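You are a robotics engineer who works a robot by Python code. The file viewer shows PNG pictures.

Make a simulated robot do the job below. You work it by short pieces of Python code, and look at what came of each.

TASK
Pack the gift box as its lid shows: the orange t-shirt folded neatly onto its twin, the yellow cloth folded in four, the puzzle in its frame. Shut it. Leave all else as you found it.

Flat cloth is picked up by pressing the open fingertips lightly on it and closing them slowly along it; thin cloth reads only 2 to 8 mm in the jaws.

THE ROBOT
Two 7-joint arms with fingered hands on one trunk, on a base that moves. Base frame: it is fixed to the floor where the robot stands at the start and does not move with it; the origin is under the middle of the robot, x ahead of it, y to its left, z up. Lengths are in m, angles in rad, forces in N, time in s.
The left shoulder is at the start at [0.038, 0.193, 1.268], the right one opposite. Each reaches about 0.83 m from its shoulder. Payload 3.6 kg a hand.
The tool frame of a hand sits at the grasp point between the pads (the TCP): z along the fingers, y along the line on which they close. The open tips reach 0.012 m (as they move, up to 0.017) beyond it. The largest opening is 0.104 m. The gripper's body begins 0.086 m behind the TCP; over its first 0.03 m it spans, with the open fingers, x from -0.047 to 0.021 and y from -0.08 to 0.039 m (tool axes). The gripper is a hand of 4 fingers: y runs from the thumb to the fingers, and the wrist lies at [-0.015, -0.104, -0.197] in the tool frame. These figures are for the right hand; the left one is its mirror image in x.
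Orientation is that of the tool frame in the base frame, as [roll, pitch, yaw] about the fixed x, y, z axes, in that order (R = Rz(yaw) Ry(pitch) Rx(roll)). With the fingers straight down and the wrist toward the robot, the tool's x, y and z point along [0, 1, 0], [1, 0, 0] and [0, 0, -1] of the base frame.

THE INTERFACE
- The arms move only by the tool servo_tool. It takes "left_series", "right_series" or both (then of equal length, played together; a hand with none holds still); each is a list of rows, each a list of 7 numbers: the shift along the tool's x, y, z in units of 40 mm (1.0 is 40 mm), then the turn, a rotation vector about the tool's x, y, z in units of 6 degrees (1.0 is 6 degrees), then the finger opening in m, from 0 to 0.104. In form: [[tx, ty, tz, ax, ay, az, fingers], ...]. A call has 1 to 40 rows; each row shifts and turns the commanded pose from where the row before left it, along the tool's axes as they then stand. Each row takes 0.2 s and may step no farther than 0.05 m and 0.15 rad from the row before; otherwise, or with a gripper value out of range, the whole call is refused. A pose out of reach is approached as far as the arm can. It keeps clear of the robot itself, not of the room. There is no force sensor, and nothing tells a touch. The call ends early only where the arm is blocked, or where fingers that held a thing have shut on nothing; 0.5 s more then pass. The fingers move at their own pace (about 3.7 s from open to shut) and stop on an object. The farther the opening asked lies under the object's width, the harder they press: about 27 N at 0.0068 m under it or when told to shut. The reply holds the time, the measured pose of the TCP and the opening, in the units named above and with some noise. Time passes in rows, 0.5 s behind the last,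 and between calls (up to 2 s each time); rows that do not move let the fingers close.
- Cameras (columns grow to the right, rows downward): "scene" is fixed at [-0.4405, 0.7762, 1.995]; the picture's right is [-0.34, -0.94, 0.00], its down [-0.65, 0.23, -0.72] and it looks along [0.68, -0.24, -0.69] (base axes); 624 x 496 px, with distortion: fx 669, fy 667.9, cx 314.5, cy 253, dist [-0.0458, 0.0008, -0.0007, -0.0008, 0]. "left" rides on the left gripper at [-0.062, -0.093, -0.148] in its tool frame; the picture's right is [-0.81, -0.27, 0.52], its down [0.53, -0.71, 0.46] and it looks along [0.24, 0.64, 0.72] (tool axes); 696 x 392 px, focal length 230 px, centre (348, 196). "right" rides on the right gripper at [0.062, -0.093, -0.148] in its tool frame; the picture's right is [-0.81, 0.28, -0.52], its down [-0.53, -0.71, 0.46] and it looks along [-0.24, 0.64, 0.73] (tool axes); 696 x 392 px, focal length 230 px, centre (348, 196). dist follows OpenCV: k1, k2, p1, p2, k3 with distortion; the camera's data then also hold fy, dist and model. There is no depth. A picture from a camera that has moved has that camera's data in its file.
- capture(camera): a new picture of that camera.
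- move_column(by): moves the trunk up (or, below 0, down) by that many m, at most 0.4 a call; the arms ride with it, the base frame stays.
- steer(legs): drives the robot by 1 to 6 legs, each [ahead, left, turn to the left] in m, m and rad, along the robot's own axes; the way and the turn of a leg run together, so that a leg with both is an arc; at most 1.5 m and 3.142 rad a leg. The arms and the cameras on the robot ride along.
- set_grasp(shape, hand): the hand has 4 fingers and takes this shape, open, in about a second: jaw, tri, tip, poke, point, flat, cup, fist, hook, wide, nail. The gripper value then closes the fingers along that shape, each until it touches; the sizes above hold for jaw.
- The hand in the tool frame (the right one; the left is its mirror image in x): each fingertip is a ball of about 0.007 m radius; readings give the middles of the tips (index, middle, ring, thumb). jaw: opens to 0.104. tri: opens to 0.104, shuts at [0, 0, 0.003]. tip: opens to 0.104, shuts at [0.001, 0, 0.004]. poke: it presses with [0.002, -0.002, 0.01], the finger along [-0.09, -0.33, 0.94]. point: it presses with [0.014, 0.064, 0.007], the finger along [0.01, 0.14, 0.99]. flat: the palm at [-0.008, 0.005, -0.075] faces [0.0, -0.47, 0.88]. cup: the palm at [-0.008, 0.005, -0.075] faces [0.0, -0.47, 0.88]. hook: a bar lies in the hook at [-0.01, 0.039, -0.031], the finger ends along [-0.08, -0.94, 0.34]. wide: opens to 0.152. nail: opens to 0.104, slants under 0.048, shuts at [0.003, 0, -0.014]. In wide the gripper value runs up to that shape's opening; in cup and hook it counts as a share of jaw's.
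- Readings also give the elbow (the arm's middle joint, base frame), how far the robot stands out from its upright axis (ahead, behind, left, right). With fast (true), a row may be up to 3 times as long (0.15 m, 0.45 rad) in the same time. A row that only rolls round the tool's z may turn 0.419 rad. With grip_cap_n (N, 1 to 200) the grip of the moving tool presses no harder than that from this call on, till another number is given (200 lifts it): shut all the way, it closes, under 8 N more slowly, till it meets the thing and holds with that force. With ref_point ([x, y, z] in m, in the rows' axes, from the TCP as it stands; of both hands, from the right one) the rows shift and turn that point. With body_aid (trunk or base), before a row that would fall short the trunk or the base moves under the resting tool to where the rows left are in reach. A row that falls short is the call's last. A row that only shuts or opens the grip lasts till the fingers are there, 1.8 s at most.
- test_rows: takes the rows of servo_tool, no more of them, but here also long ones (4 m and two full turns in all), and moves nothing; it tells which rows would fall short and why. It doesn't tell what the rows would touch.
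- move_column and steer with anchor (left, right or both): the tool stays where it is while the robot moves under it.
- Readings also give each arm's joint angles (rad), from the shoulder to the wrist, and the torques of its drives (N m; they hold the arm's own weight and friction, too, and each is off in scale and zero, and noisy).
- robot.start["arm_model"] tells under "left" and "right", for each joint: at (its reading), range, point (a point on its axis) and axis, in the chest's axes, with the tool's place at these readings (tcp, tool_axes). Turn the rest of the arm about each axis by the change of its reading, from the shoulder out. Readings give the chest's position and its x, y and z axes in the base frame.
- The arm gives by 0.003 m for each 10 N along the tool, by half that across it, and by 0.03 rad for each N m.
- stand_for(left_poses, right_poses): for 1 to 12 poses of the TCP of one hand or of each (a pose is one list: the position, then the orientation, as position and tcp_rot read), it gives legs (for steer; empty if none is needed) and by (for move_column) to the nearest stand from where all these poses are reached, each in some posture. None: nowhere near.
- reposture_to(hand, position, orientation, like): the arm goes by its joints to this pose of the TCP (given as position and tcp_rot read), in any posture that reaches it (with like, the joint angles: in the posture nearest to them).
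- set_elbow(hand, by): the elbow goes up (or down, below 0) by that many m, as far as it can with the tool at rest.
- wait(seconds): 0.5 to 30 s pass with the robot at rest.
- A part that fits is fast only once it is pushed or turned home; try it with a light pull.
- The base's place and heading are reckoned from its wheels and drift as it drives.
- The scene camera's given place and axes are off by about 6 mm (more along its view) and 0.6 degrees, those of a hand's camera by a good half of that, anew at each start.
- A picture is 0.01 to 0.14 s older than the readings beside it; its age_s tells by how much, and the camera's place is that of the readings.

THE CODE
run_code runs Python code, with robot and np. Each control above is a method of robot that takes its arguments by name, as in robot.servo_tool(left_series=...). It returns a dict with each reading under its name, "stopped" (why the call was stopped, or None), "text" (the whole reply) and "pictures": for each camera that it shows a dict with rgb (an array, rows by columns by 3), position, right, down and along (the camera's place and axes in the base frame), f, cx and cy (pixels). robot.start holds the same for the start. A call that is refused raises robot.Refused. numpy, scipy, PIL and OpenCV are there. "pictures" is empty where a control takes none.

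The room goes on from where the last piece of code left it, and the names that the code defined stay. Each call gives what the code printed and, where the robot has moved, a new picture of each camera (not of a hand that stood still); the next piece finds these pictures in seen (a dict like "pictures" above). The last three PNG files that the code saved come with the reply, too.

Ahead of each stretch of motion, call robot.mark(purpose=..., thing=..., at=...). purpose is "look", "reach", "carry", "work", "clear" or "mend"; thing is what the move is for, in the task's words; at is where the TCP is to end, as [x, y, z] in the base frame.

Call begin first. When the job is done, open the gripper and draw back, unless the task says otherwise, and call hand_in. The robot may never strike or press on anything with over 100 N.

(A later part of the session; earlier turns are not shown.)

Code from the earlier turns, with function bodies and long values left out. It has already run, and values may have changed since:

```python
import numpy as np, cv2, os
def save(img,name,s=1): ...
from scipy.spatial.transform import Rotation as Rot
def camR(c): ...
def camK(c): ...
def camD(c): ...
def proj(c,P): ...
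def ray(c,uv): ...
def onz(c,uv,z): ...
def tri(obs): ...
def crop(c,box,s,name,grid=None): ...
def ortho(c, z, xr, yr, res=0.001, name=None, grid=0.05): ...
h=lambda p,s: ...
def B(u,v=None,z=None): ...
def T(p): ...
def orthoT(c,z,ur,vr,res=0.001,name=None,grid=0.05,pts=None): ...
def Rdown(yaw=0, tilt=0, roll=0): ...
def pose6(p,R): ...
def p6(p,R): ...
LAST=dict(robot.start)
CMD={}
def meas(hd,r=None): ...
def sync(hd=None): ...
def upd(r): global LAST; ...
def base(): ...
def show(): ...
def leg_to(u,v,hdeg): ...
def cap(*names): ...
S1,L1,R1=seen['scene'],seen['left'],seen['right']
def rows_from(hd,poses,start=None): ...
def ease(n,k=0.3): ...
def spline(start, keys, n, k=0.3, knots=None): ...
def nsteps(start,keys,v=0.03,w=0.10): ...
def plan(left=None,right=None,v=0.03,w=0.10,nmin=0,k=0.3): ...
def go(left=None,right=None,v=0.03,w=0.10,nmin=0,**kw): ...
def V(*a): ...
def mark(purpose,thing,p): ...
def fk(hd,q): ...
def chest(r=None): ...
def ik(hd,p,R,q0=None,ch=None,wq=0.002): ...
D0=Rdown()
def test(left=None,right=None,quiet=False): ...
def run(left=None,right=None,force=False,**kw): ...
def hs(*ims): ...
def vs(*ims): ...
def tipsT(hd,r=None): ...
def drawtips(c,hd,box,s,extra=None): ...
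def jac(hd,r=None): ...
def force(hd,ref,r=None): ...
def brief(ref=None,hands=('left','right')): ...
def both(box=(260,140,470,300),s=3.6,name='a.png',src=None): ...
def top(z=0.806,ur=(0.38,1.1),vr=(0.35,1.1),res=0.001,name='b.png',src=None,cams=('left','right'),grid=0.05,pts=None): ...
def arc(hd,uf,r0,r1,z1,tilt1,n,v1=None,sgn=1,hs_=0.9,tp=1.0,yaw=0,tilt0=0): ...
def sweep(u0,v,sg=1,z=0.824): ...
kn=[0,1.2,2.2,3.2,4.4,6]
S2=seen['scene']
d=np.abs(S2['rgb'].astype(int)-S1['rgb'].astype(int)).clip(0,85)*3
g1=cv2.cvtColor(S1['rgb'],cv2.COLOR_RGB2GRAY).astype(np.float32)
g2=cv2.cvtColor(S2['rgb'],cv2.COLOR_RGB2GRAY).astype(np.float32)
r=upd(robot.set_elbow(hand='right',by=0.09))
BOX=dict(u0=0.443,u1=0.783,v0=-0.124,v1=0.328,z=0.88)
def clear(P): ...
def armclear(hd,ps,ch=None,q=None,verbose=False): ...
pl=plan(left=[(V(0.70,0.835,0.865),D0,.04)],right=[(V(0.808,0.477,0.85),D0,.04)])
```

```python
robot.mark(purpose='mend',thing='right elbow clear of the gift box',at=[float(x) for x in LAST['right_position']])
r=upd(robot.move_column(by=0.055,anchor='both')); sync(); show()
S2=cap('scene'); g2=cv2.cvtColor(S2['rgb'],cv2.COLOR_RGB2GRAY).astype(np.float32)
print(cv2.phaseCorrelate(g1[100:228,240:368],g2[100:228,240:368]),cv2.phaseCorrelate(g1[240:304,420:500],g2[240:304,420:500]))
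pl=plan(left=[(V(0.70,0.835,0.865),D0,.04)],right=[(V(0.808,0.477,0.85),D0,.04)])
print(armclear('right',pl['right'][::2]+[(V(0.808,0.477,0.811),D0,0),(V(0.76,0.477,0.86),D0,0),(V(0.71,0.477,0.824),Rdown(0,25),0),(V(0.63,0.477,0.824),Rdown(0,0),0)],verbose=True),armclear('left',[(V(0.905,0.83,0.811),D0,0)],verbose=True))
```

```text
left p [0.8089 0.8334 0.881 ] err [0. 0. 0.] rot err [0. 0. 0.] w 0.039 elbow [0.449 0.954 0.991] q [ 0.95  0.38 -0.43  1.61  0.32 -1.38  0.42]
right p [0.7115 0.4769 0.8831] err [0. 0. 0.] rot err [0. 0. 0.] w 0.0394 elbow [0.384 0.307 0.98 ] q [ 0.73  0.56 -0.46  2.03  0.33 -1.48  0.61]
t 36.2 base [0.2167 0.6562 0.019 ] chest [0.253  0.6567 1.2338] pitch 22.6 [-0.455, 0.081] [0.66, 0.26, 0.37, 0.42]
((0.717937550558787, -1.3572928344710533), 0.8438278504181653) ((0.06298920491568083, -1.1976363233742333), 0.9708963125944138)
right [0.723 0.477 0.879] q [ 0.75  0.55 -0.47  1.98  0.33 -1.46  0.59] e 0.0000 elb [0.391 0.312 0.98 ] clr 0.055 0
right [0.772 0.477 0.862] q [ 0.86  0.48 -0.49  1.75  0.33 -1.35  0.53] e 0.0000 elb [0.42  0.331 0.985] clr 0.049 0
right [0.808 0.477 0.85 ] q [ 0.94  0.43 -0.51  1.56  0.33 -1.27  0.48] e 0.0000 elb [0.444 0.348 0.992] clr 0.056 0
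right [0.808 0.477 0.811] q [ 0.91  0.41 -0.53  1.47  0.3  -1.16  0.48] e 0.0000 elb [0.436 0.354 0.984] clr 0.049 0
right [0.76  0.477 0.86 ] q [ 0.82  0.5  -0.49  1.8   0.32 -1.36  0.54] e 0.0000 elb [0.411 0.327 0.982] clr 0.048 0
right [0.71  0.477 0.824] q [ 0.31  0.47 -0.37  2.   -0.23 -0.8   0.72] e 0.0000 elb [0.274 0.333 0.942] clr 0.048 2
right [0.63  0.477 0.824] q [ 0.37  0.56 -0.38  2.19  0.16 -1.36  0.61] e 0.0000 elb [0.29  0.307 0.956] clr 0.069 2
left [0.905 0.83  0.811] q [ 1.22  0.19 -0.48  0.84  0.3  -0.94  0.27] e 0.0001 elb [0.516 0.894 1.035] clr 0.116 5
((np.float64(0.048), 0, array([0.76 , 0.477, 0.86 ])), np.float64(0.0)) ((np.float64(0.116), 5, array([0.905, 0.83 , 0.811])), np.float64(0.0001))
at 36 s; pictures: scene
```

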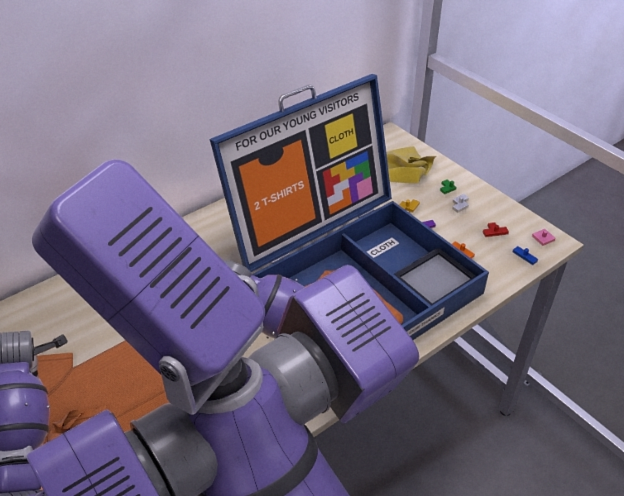

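```python
BOX['u0']=0.446
_run2=run
def run(left=None,right=None,force=False,minclr=0.012,**kw):
    if not force:
        for hd,ps in (('left',left),('right',right)):
            if ps and np.linalg.norm(ps[-1][0]-CMD[hd][0])+max(np.linalg.norm(x[0]-CMD[hd][0]) for x in ps)+Rot.from_matrix(ps[-1][1].T@CMD[hd][1]).magnitude()*.2>0.02:
                w,e=armclear(hd,ps[1::3]+[ps[-1]])
                if w[0]<minclr: raise RuntimeError('arm too near %s %s; nothing moved'%(hd,w))
    return _run2(left,right,force,**kw)
mark('reach','orange t-shirt',V(0.70,0.835,0.86))
go(left=[(V(0.70,0.835,0.86),D0,.045)],right=[(V(0.806,0.477,0.845),D0,.04)]); show()
cur=dict(zip(('left','right'),cap('left','right'))); top(src=cur,ur=(0.55,0.98),vr=(0.6,1.0),res=0.0005,z=0.812,cams=('left',),grid=0.02)
crop(cur['left'],(280,150,520,392),4,'a.png',20);
```

```text
left p [0.7001 0.8352 0.8603] err [0.1 0.2 0.3] rot err [-0.1 -0.1 -0.1] w 0.0442 elbow [0.361 0.989 0.96 ] q [ 0.62  0.5  -0.38  2.04  0.26 -1.44  0.54]
right p [0.8057 0.4769 0.8456] err [-0.3 -0.1  0.6] rot err [-0.3  0.  -0. ] w 0.0395 elbow [0.44  0.348 0.99 ] q [ 0.93  0.42 -0.51  1.56  0.32 -1.26  0.48]
t 37.6 base [0.2167 0.6562 0.019 ] chest [0.253  0.6567 1.2338] pitch 22.6 [-0.455, 0.081] [0.65, 0.26, 0.4, 0.38]
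at 38 s; pictures: scene, right, left, b.png, a.png
```

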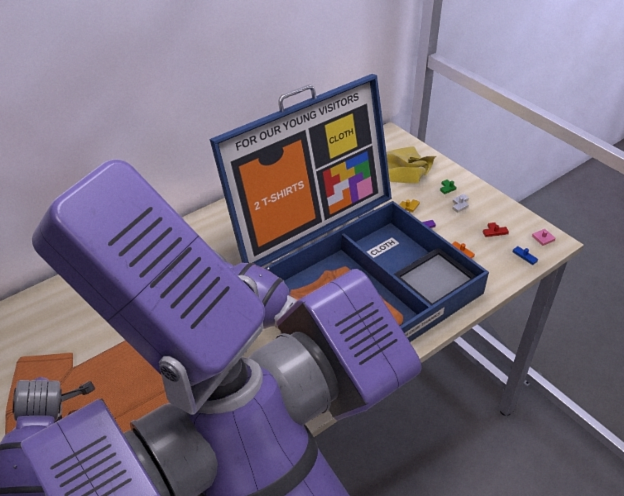

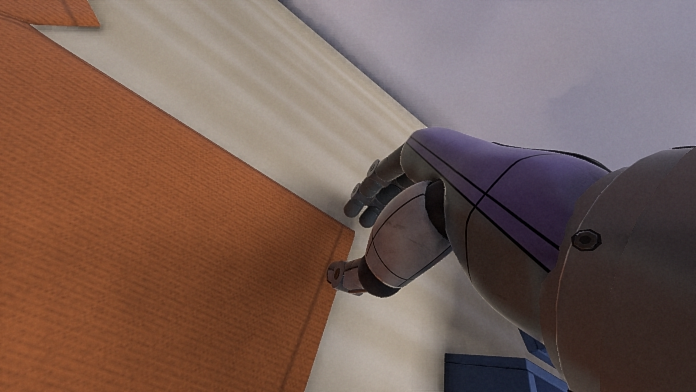

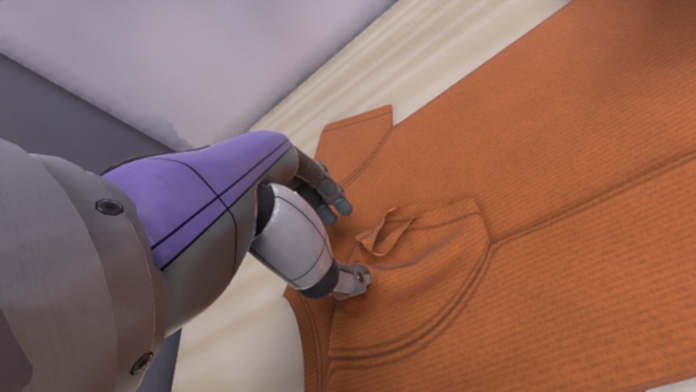

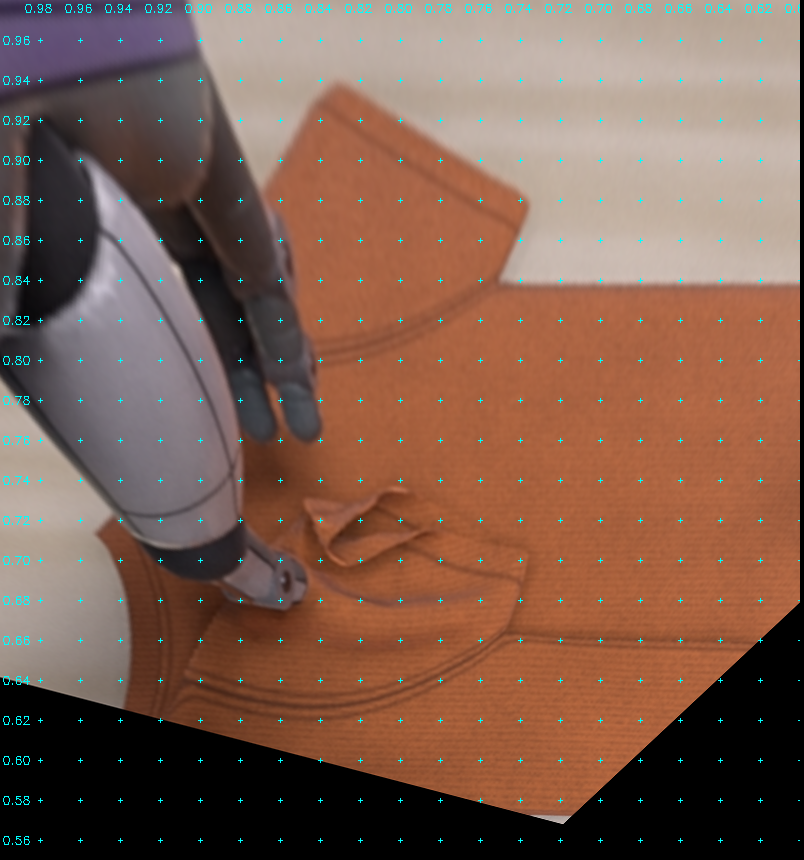

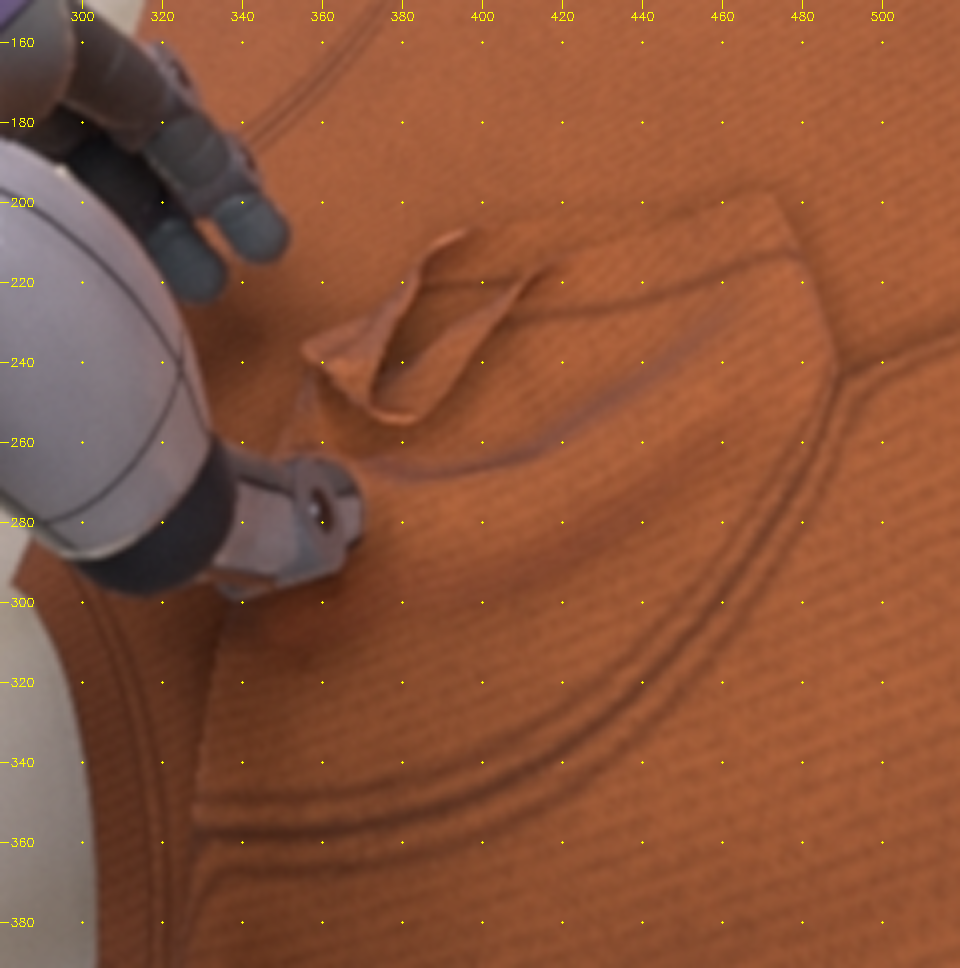

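```python
def tipkey(tip,R,w,which='f',hd='left'):
    # TCP pose that puts the fingertips' (f) or the thumb's (t) middle at tip
    off=V(0,(w/2+0.007)*(1 if which=='f' else -1),0.004)
    return (np.array(tip,float)-R@off,R,w)
Rm=Rdown(0,-15)
mark('work','orange t-shirt',V(0.76,0.822,0.83))
ks=[tipkey((0.655,0.822,0.845),Rm,.04),tipkey((0.645,0.822,0.819),Rm,.04)]
go(left=ks,v=0.02)
ks=[tipkey((0.70,0.822,0.817),Rm,.04),tipkey((0.775,0.822,0.817),Rm,.04),tipkey((0.79,0.822,0.85),Rdown(0,-10),.04)]
go(left=ks,v=0.012); show()
cur['left']=cap('left'); top(src=cur,ur=(0.55,0.98),vr=(0.6,1.0),res=0.0005,z=0.812,cams=('left',),grid=0.02)
```

```text
left p [0.7638 0.8218 0.8584] err [-0.3 -0.2 -0.2] rot err [ 0.1 -0.1 -0.1] w 0.0402 elbow [0.443 0.947 0.982] q [ 0.92  0.36 -0.43  1.65  0.35 -1.54  0.43]
right p [0.8062 0.4763 0.8457] err [ 0.2 -0.7  0.7] rot err [-0.3 -0.2 -0.1] w 0.0395 elbow [0.44  0.348 0.99 ] q [ 0.93  0.43 -0.51  1.56  0.32 -1.26  0.48]
t 44.3 base [0.2167 0.6562 0.019 ] chest [0.2531 0.6567 1.2338] pitch 22.6 [-0.455, 0.081] [0.65, 0.26, 0.36, 0.38]
at 44 s; pictures: scene, left, b.png
```

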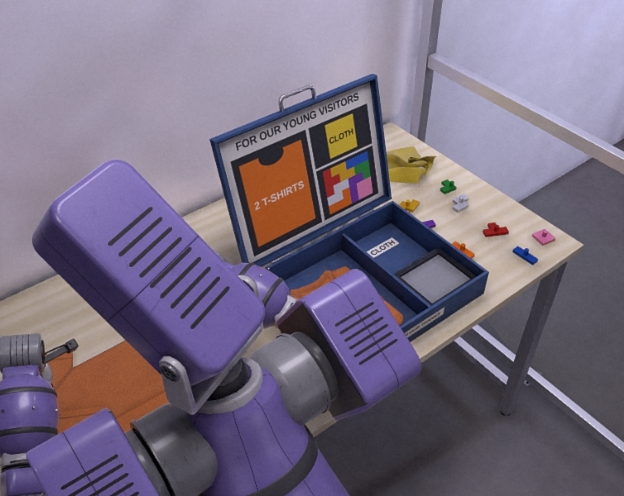

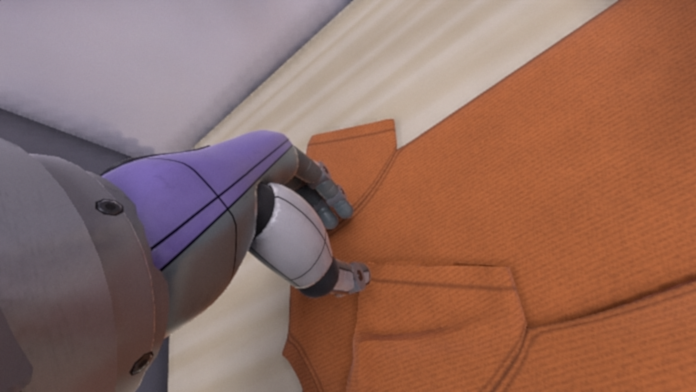

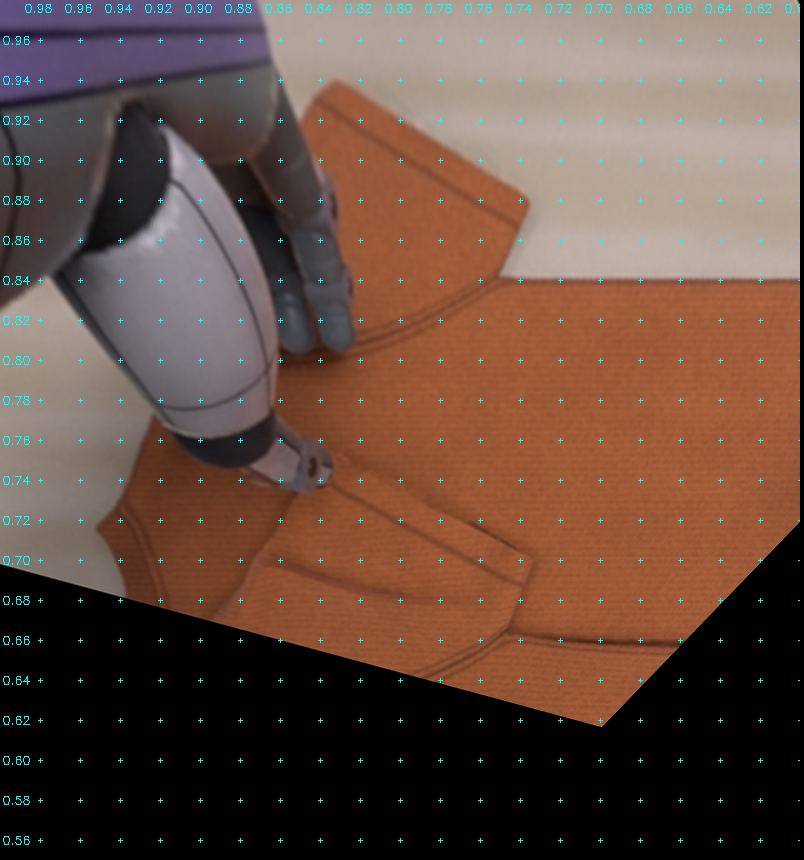

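```python
mark('reach','orange t-shirt',V(0.905,0.827,0.811))
go(left=[(V(0.89,0.827,0.845),D0,.04),(V(0.905,0.827,0.822),D0,.04)],right=[(V(0.812,0.476,0.822),D0,.035)],v=0.028)
ref=LAST
go(left=[(V(0.905,0.827,0.811),D0,.04)],right=[(V(0.812,0.476,0.811),D0,.035)],v=0.005); brief(ref)
cur=dict(zip(('left','right'),cap('left','right'))); both(src=cur)
```

```text
left [0.9056 0.8267 0.8137] err [ 0.6 -0.3  2.7] w 0.0404 F [0.4 0.9 2.4] tipz [0.8032 0.8026 0.8074 0.8038]
right [0.8125 0.4756 0.8135] err [ 0.5 -0.4  2.5] w 0.0352 F [-1.2 -0.6  3.4] tipz [0.8026 0.8021 0.8071 0.8028]
at 47 s; pictures: scene, right, left, a.png
```

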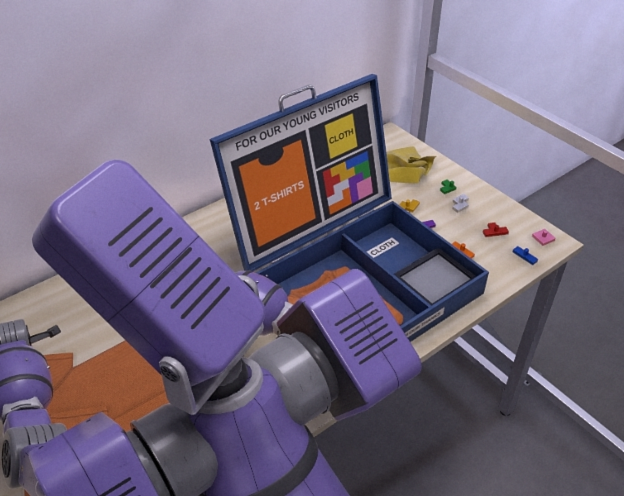

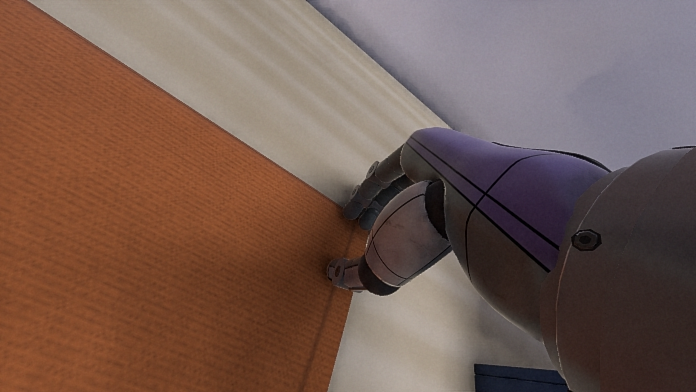

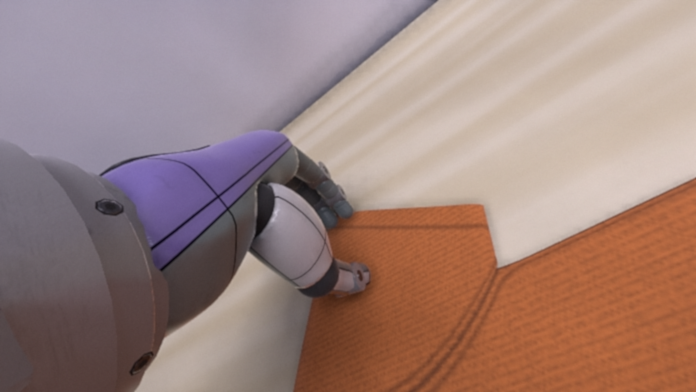

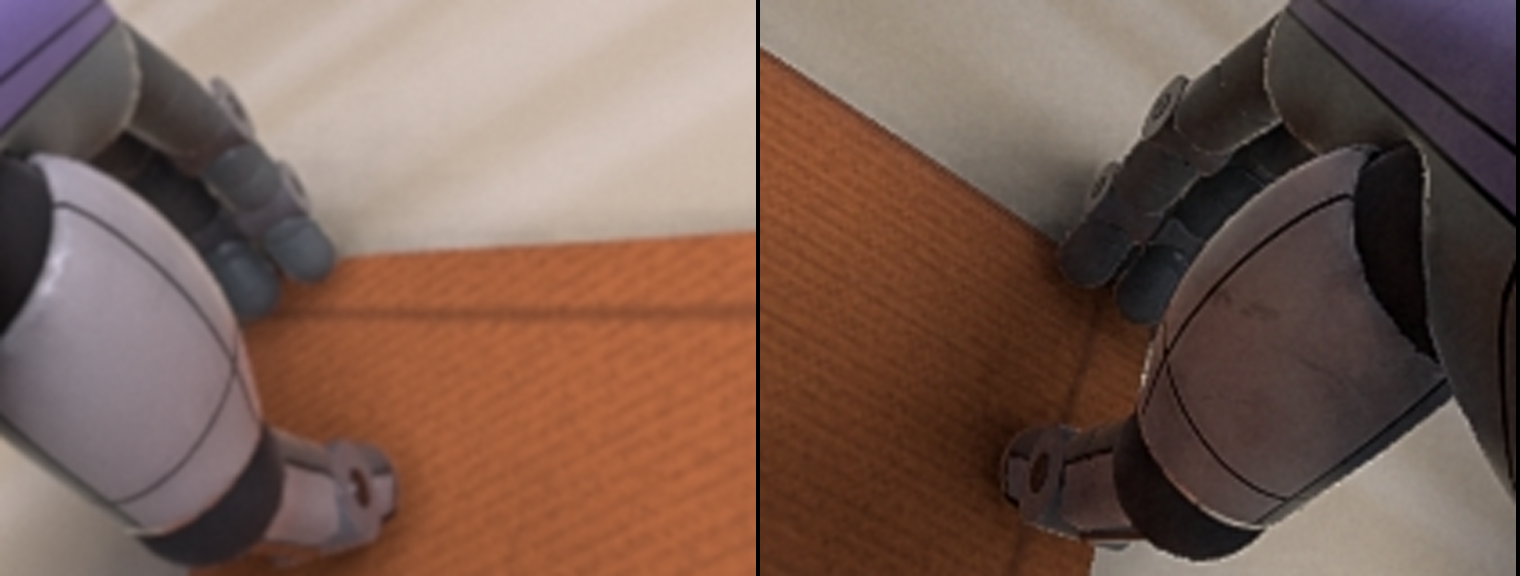

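```python
def pinchpath(hd,keep='t',frac=1.0,n=9,dz=0):
    p,R,w0=CMD[hd]; out=[]; sg={'t':-1,'f':1,'c':0}[keep]*frac
    for i in range(1,n+4):
        w=max(0,w0*(1-i/n)); wc=w if w>0.0115 else 0
        out.append((p+R[:,1]*sg*(w0-w)/2+V(0,0,dz*min(1,i/n)),R,wc))
    return out
mark('work','orange t-shirt',V(0.885,0.827,0.811))
run(left=pinchpath('left','t',0.9),right=pinchpath('right','t',0.9)); brief(ref)
print(LAST['left_fingertips'],LAST['right_fingertips'])
cur=dict(zip(('left','right'),cap('left','right'))); both(src=cur)
```

```text
left [0.8871 0.8268 0.8137] err [ 0.1 -0.2  2.7] w 0.0 F [ 0.2 -0.4  2.5] tipz [0.8024 0.8012 0.8052 0.8083]
right [0.7961 0.4755 0.8126] err [-0.2 -0.5  1.6] w 0.0016 F [0.1 0.6 2.8] tipz [0.8026 0.802  0.8047 0.8088]
[[-0.0072, 0.0042, 0.0043], [0.0123, 0.0016, 0.0055], [0.027, 0.0, 0.0016], [0.0011, 0.0099, -0.0016]] [[0.006, 0.0044, 0.003], [-0.0122, 0.0095, 0.0037], [-0.027, 0.0042, 0.0011], [-0.0023, 0.0066, -0.0032]]
at 51 s; pictures: scene, right, left, a.png
```

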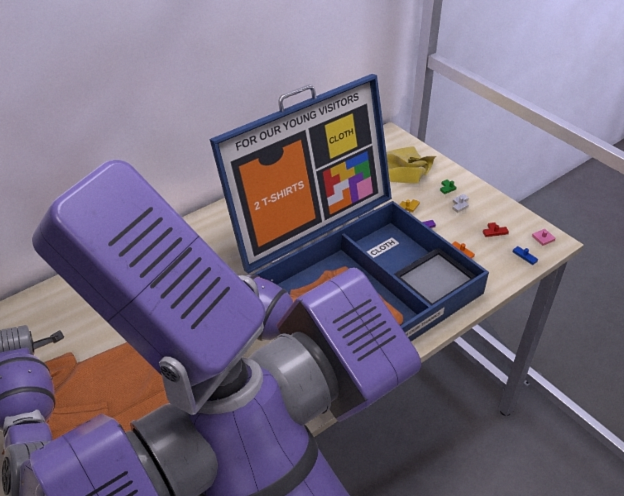

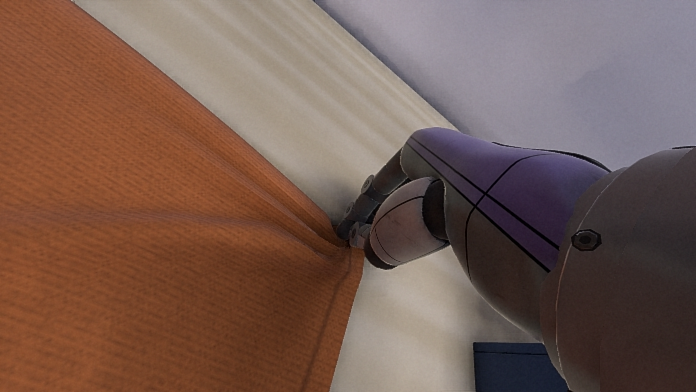

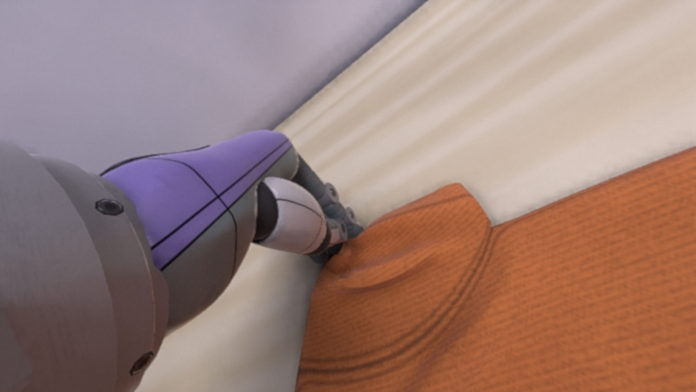

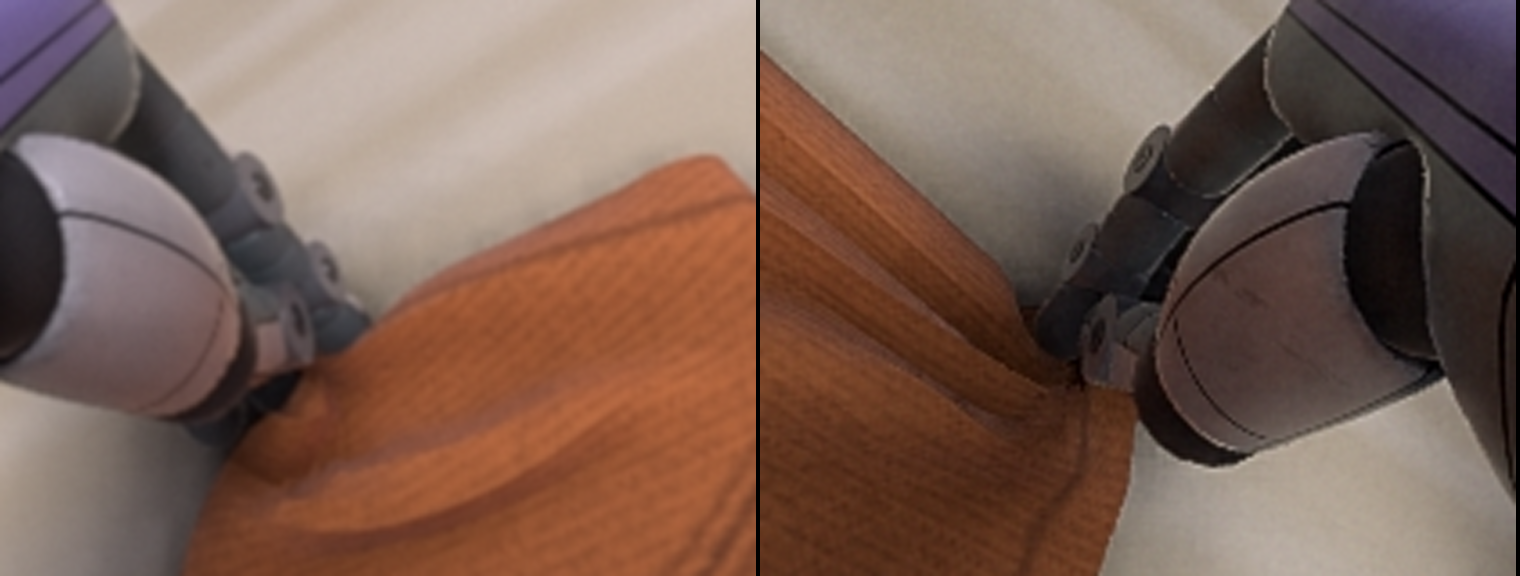

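```python
mark('work','orange t-shirt',V(0.883,0.827,0.84))
go(left=[(V(0.883,0.827,0.84),D0,0)],right=[(V(0.792,0.476,0.832),D0,0)],v=0.008); brief(ref)
cur=dict(zip(('left','right'),cap('left','right'))); both(src=cur)
```

```text
left [0.8832 0.8273 0.8405] err [0.2 0.3 0.5] w 0.0 F [ 0.2 -0.8 -0.1] tipz [0.8307 0.8294 0.8331 0.8376]
right [0.7928 0.4754 0.833 ] err [ 0.8 -0.6  1. ] w 0.0015 F [-1.9  0.1  1.5] tipz [0.823  0.8216 0.8262 0.8292]
at 52 s; pictures: scene, right, left, a.png
```

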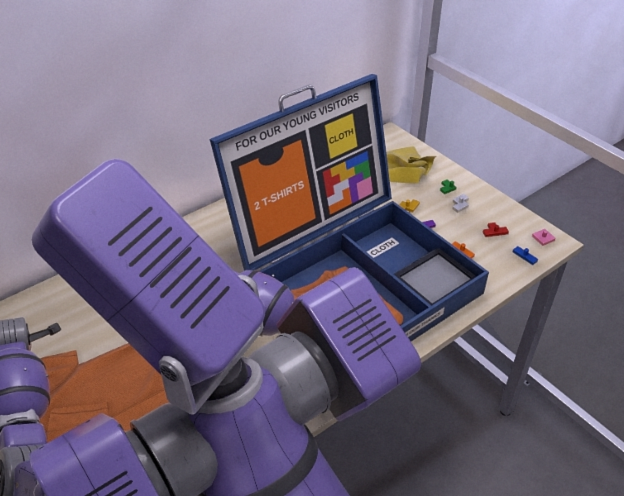

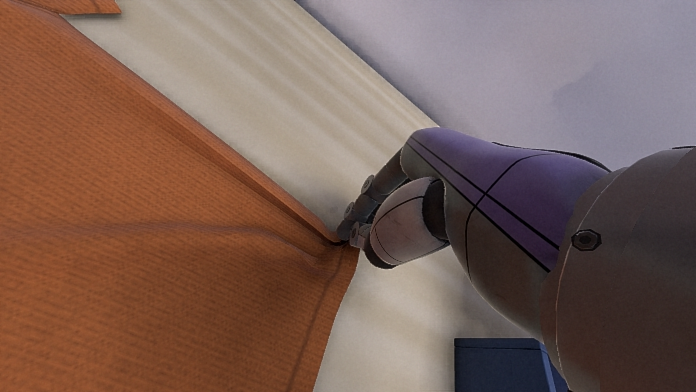

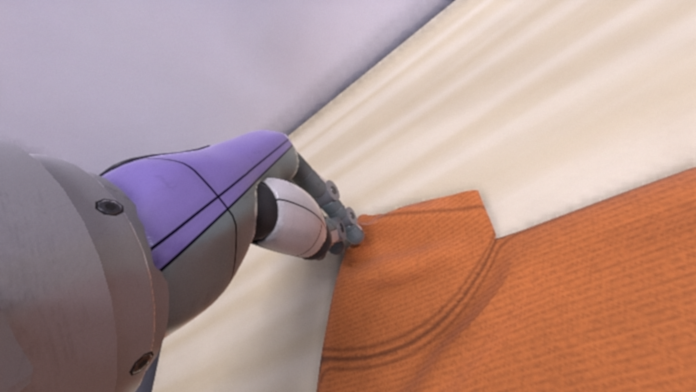

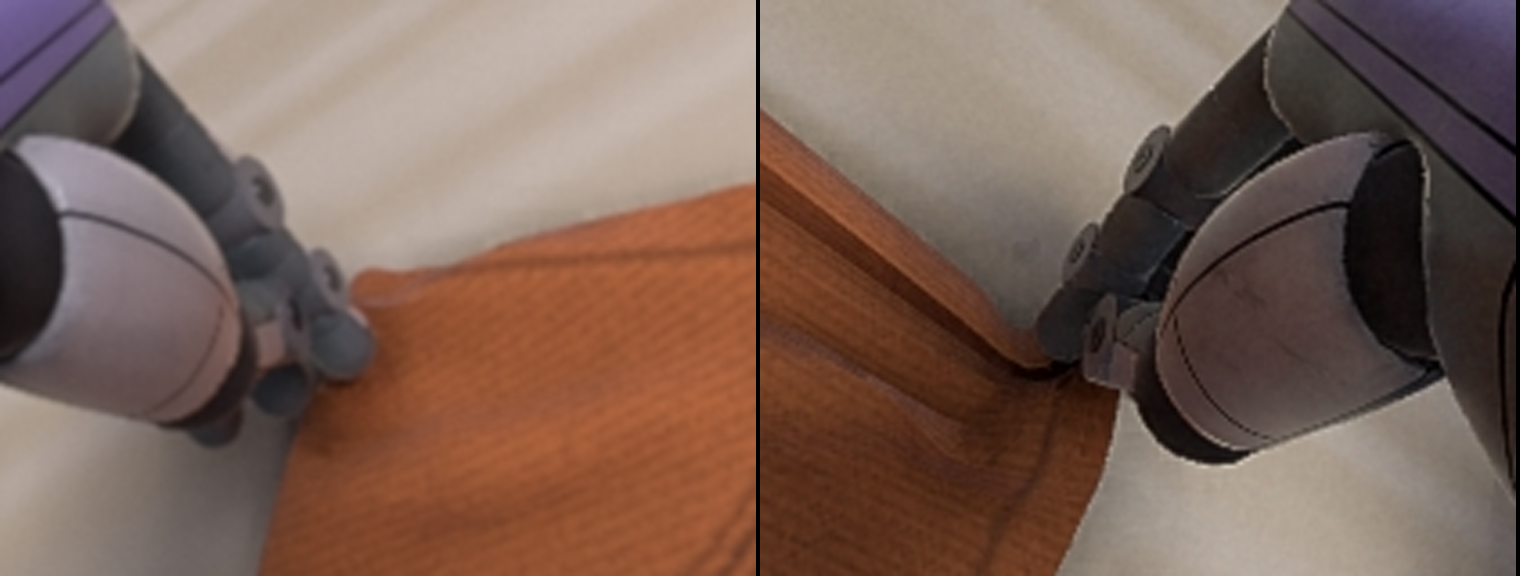

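```python
mark('mend','orange t-shirt',V(0.898,0.827,0.811))
D3=Rdown(0,3)
run(left=spline(CMD['left'],[(V(0.897,0.826,0.836),D3,.043)],8))
cur['left']=cap('left'); top(src=cur,ur=(0.76,0.98),vr=(0.7,0.95),res=0.0003,z=0.807,cams=('left',),grid=0.02,pts=tipsT('left')); print(LAST['left_fingertips'],tipsT('left'))
```

```text
[[-0.0068, 0.0272, 0.0042], [0.0113, 0.0287, 0.0036], [0.0288, 0.0286, 0.0], [0.0014, -0.0292, 0.0026]] [[0.9246 0.8191 0.8335]
 [0.9261 0.8372 0.8341]
 [0.9259 0.8547 0.8377]
 [0.8682 0.8274 0.8322]]
at 55 s; pictures: scene, left, b.png
```

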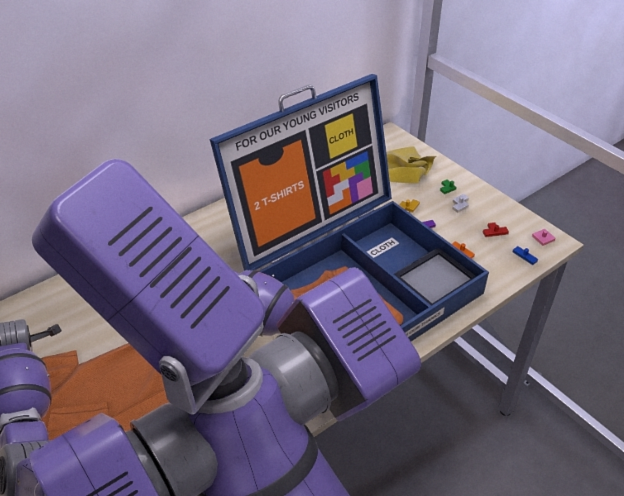

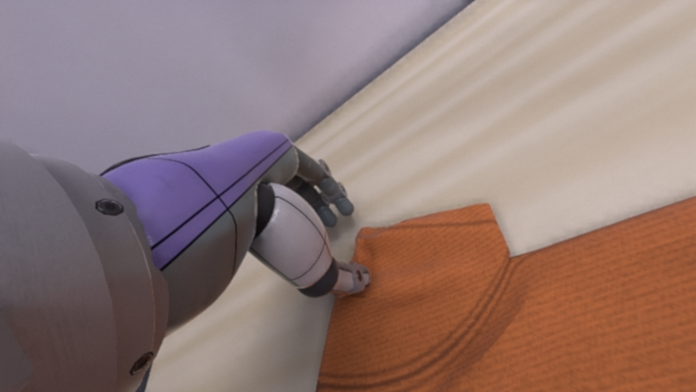

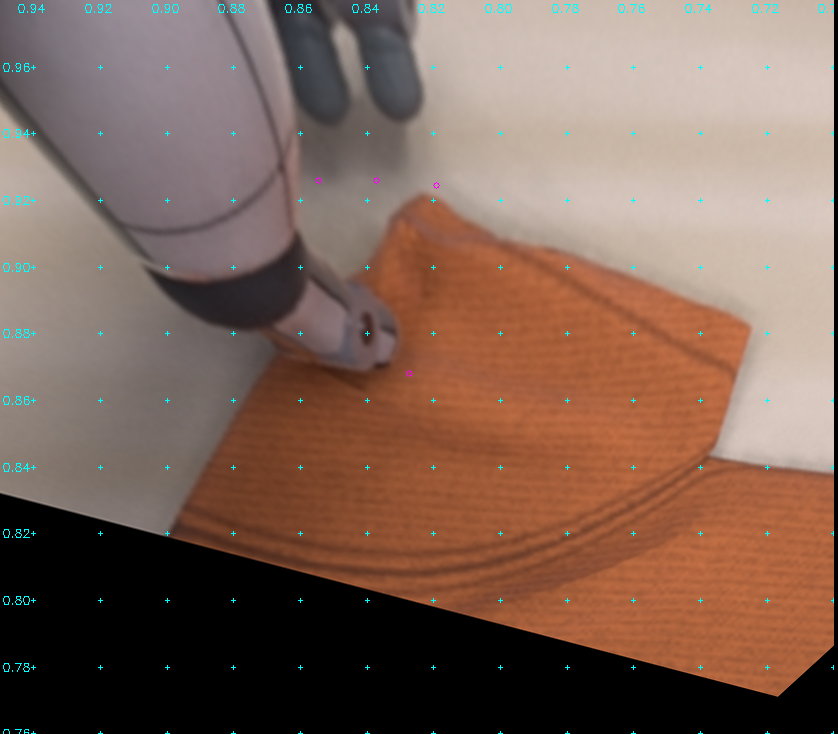

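```python
go(left=[(V(0.892,0.819,0.822),D3,.043)],v=0.01); ref=LAST
go(left=[(V(0.892,0.819,0.8105),D3,.043)],v=0.005); brief(ref,['left'])
run(left=pinchpath('left','t',0.2,n=10)); brief(ref)
print(LAST['left_fingertips'])
cur=dict(zip(('left','right'),cap('left','right'))); both(src=cur)
```

```text
left [0.8922 0.8179 0.8148] err [ 0.2 -1.1  4.3] w 0.0433 F [-2.5  0.5  6.2] tipz [0.8055 0.805  0.8091 0.8041]
left [0.8885 0.8189 0.8115] err [ 0.8 -0.1  1.2] w 0.0033 F [ 1.2 -0.3  1.3] tipz [0.8022 0.8015 0.8034 0.8036]
right [0.7919 0.4752 0.833 ] err [-0.1 -0.8  1. ] w 0.0015 F [ 0.5  0.1 -0.4] tipz [0.823  0.8216 0.8262 0.8292]
[[-0.0143, 0.007, 0.0027], [0.011, 0.0105, 0.0035], [0.0264, 0.0053, 0.0013], [-0.0022, -0.0018, 0.0008]]
at 61 s; pictures: scene, left, a.png
```

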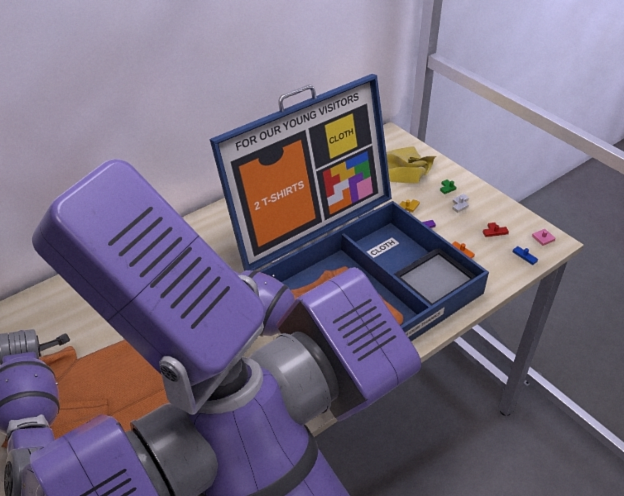

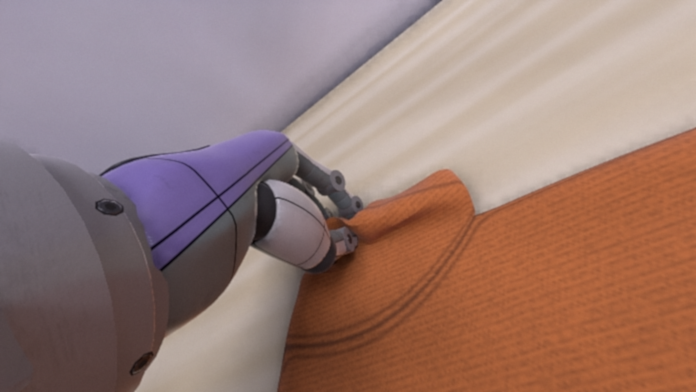

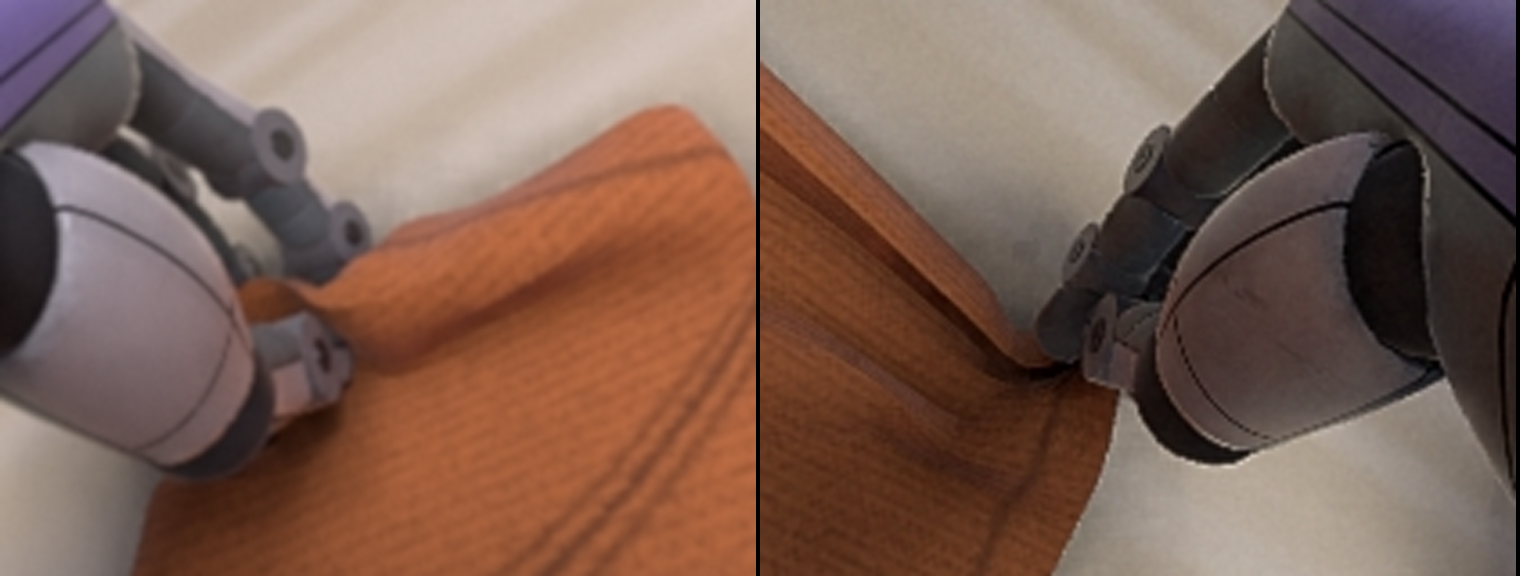

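```python
mark('work','orange t-shirt',V(0.655,0.828,0.83))
kr=[(V(0.785,0.476,0.85),Rdown(0,5),0),(V(0.76,0.476,0.864),Rdown(0,12),0),(V(0.73,0.476,0.852),Rdown(0,20),0),(V(0.714,0.476,0.828),Rdown(0,24),0)]
pl=dict(left=arc('left',0.765,0.123,0.112,0.832,24,24,v1=0.828,sgn=-1,hs_=0.85,tp=0.7,tilt0=3),right=spline(CMD['right'],kr,24,0.25))
r=run(**pl); show()
cur=dict(zip(('left','right'),cap('left','right'))); top(src=cur,ur=(0.5,0.95),vr=(0.4,1.0),res=0.0008,z=0.81)
```

```text
left p [0.6528 0.8279 0.8315] err [-0.2 -0.1 -0.5] rot err [ 0.   0.1 -0.1] w 0.0028 elbow [0.228 0.988 0.949] q [ 0.14  0.49 -0.35  2.18 -0.3  -0.86  0.76]
right p [0.7143 0.4753 0.8289] err [ 0.3 -0.7  0.9] rot err [-0.6 -0.1 -0.1] w 0.0006 elbow [0.288 0.318 0.949] q [ 0.36  0.52 -0.42  2.   -0.22 -0.86  0.78]
t 66.0 base [0.2168 0.6561 0.019 ] chest [0.253  0.6567 1.234 ] pitch 22.6 [-0.455, 0.081] [0.53, 0.26, 0.4, 0.41]
at 66 s; pictures: scene, right, left, b.png
```

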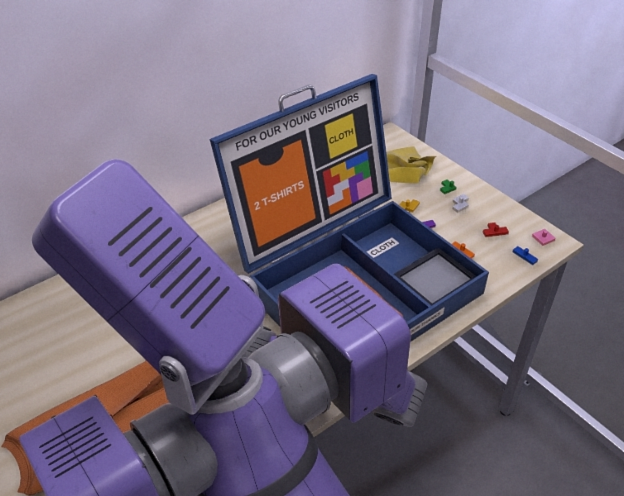

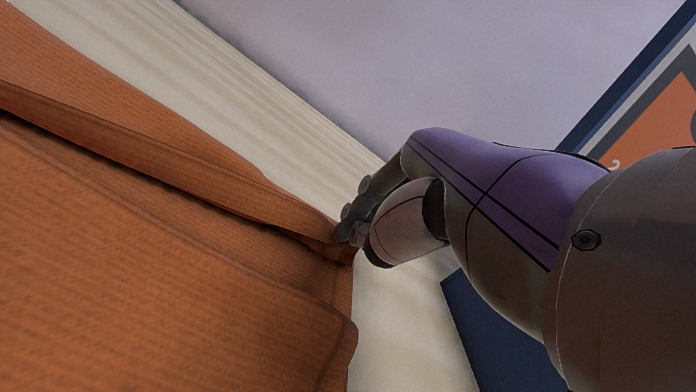

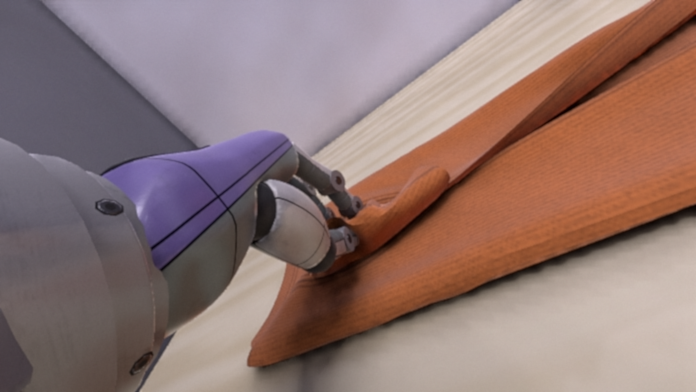

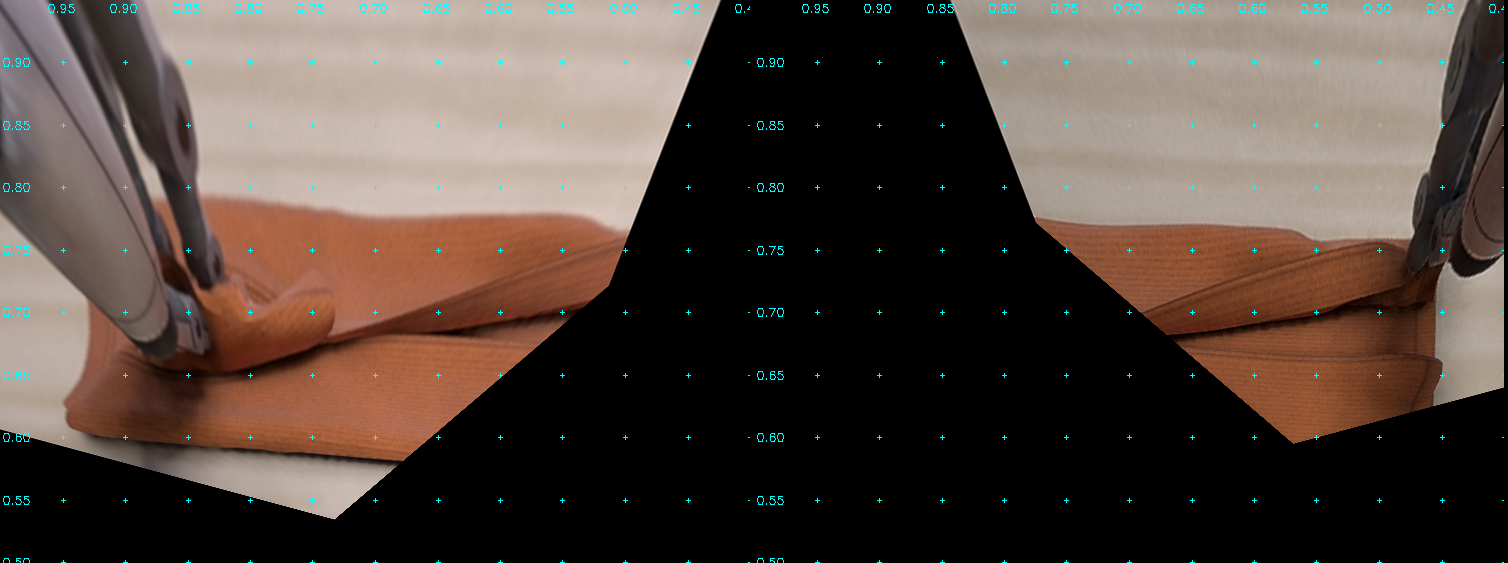

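```python
mark('clear','orange t-shirt',V(0.64,0.828,0.885))
kl=[tipkey((0.658,0.828,0.828),Rdown(0,16),.016),tipkey((0.652,0.828,0.824),Rdown(0,4),.03),tipkey((0.625,0.828,0.822),Rdown(0,-6),.04),tipkey((0.59,0.828,0.823),Rdown(0,-10),.04),(V(0.60,0.828,0.885),Rdown(0,-15),.04)]
kr=[tipkey((0.718,0.476,0.824),Rdown(0,16),.016),tipkey((0.712,0.476,0.82),Rdown(0,4),.03),tipkey((0.69,0.476,0.818),Rdown(0,-6),.04),tipkey((0.66,0.476,0.82),Rdown(0,-10),.04),(V(0.635,0.476,0.885),Rdown(0,-15),.04)]
pl=dict(left=spline(CMD['left'],kl,22,0.1,kn),right=spline(CMD['right'],kr,22,0.1,kn))
r=run(**pl); show()
cur=dict(zip(('left','right'),cap('left','right'))); top(src=cur,ur=(0.5,0.95),vr=(0.4,1.0),res=0.0008,z=0.812)
```

```text
left p [0.6004 0.8285 0.8846] err [ 0.4  0.5 -0.4] rot err [ 0.1 -0.1 -0. ] w 0.039 elbow [0.349 0.994 0.959] q [ 0.57  0.52 -0.34  2.28  0.41 -1.86  0.6 ]
right p [0.6345 0.4757 0.8857] err [-0.5 -0.3  0.7] rot err [-0.4 -0.2 -0.2] w 0.0379 elbow [0.377 0.302 0.98 ] q [ 0.7   0.58 -0.42  2.15  0.5  -1.79  0.64]
t 71.0 base [0.2167 0.6562 0.019 ] chest [0.253  0.6566 1.2339] pitch 22.6 [-0.455, 0.081] [0.49, 0.26, 0.41, 0.43]
at 71 s; pictures: scene, right, left, b.png
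```

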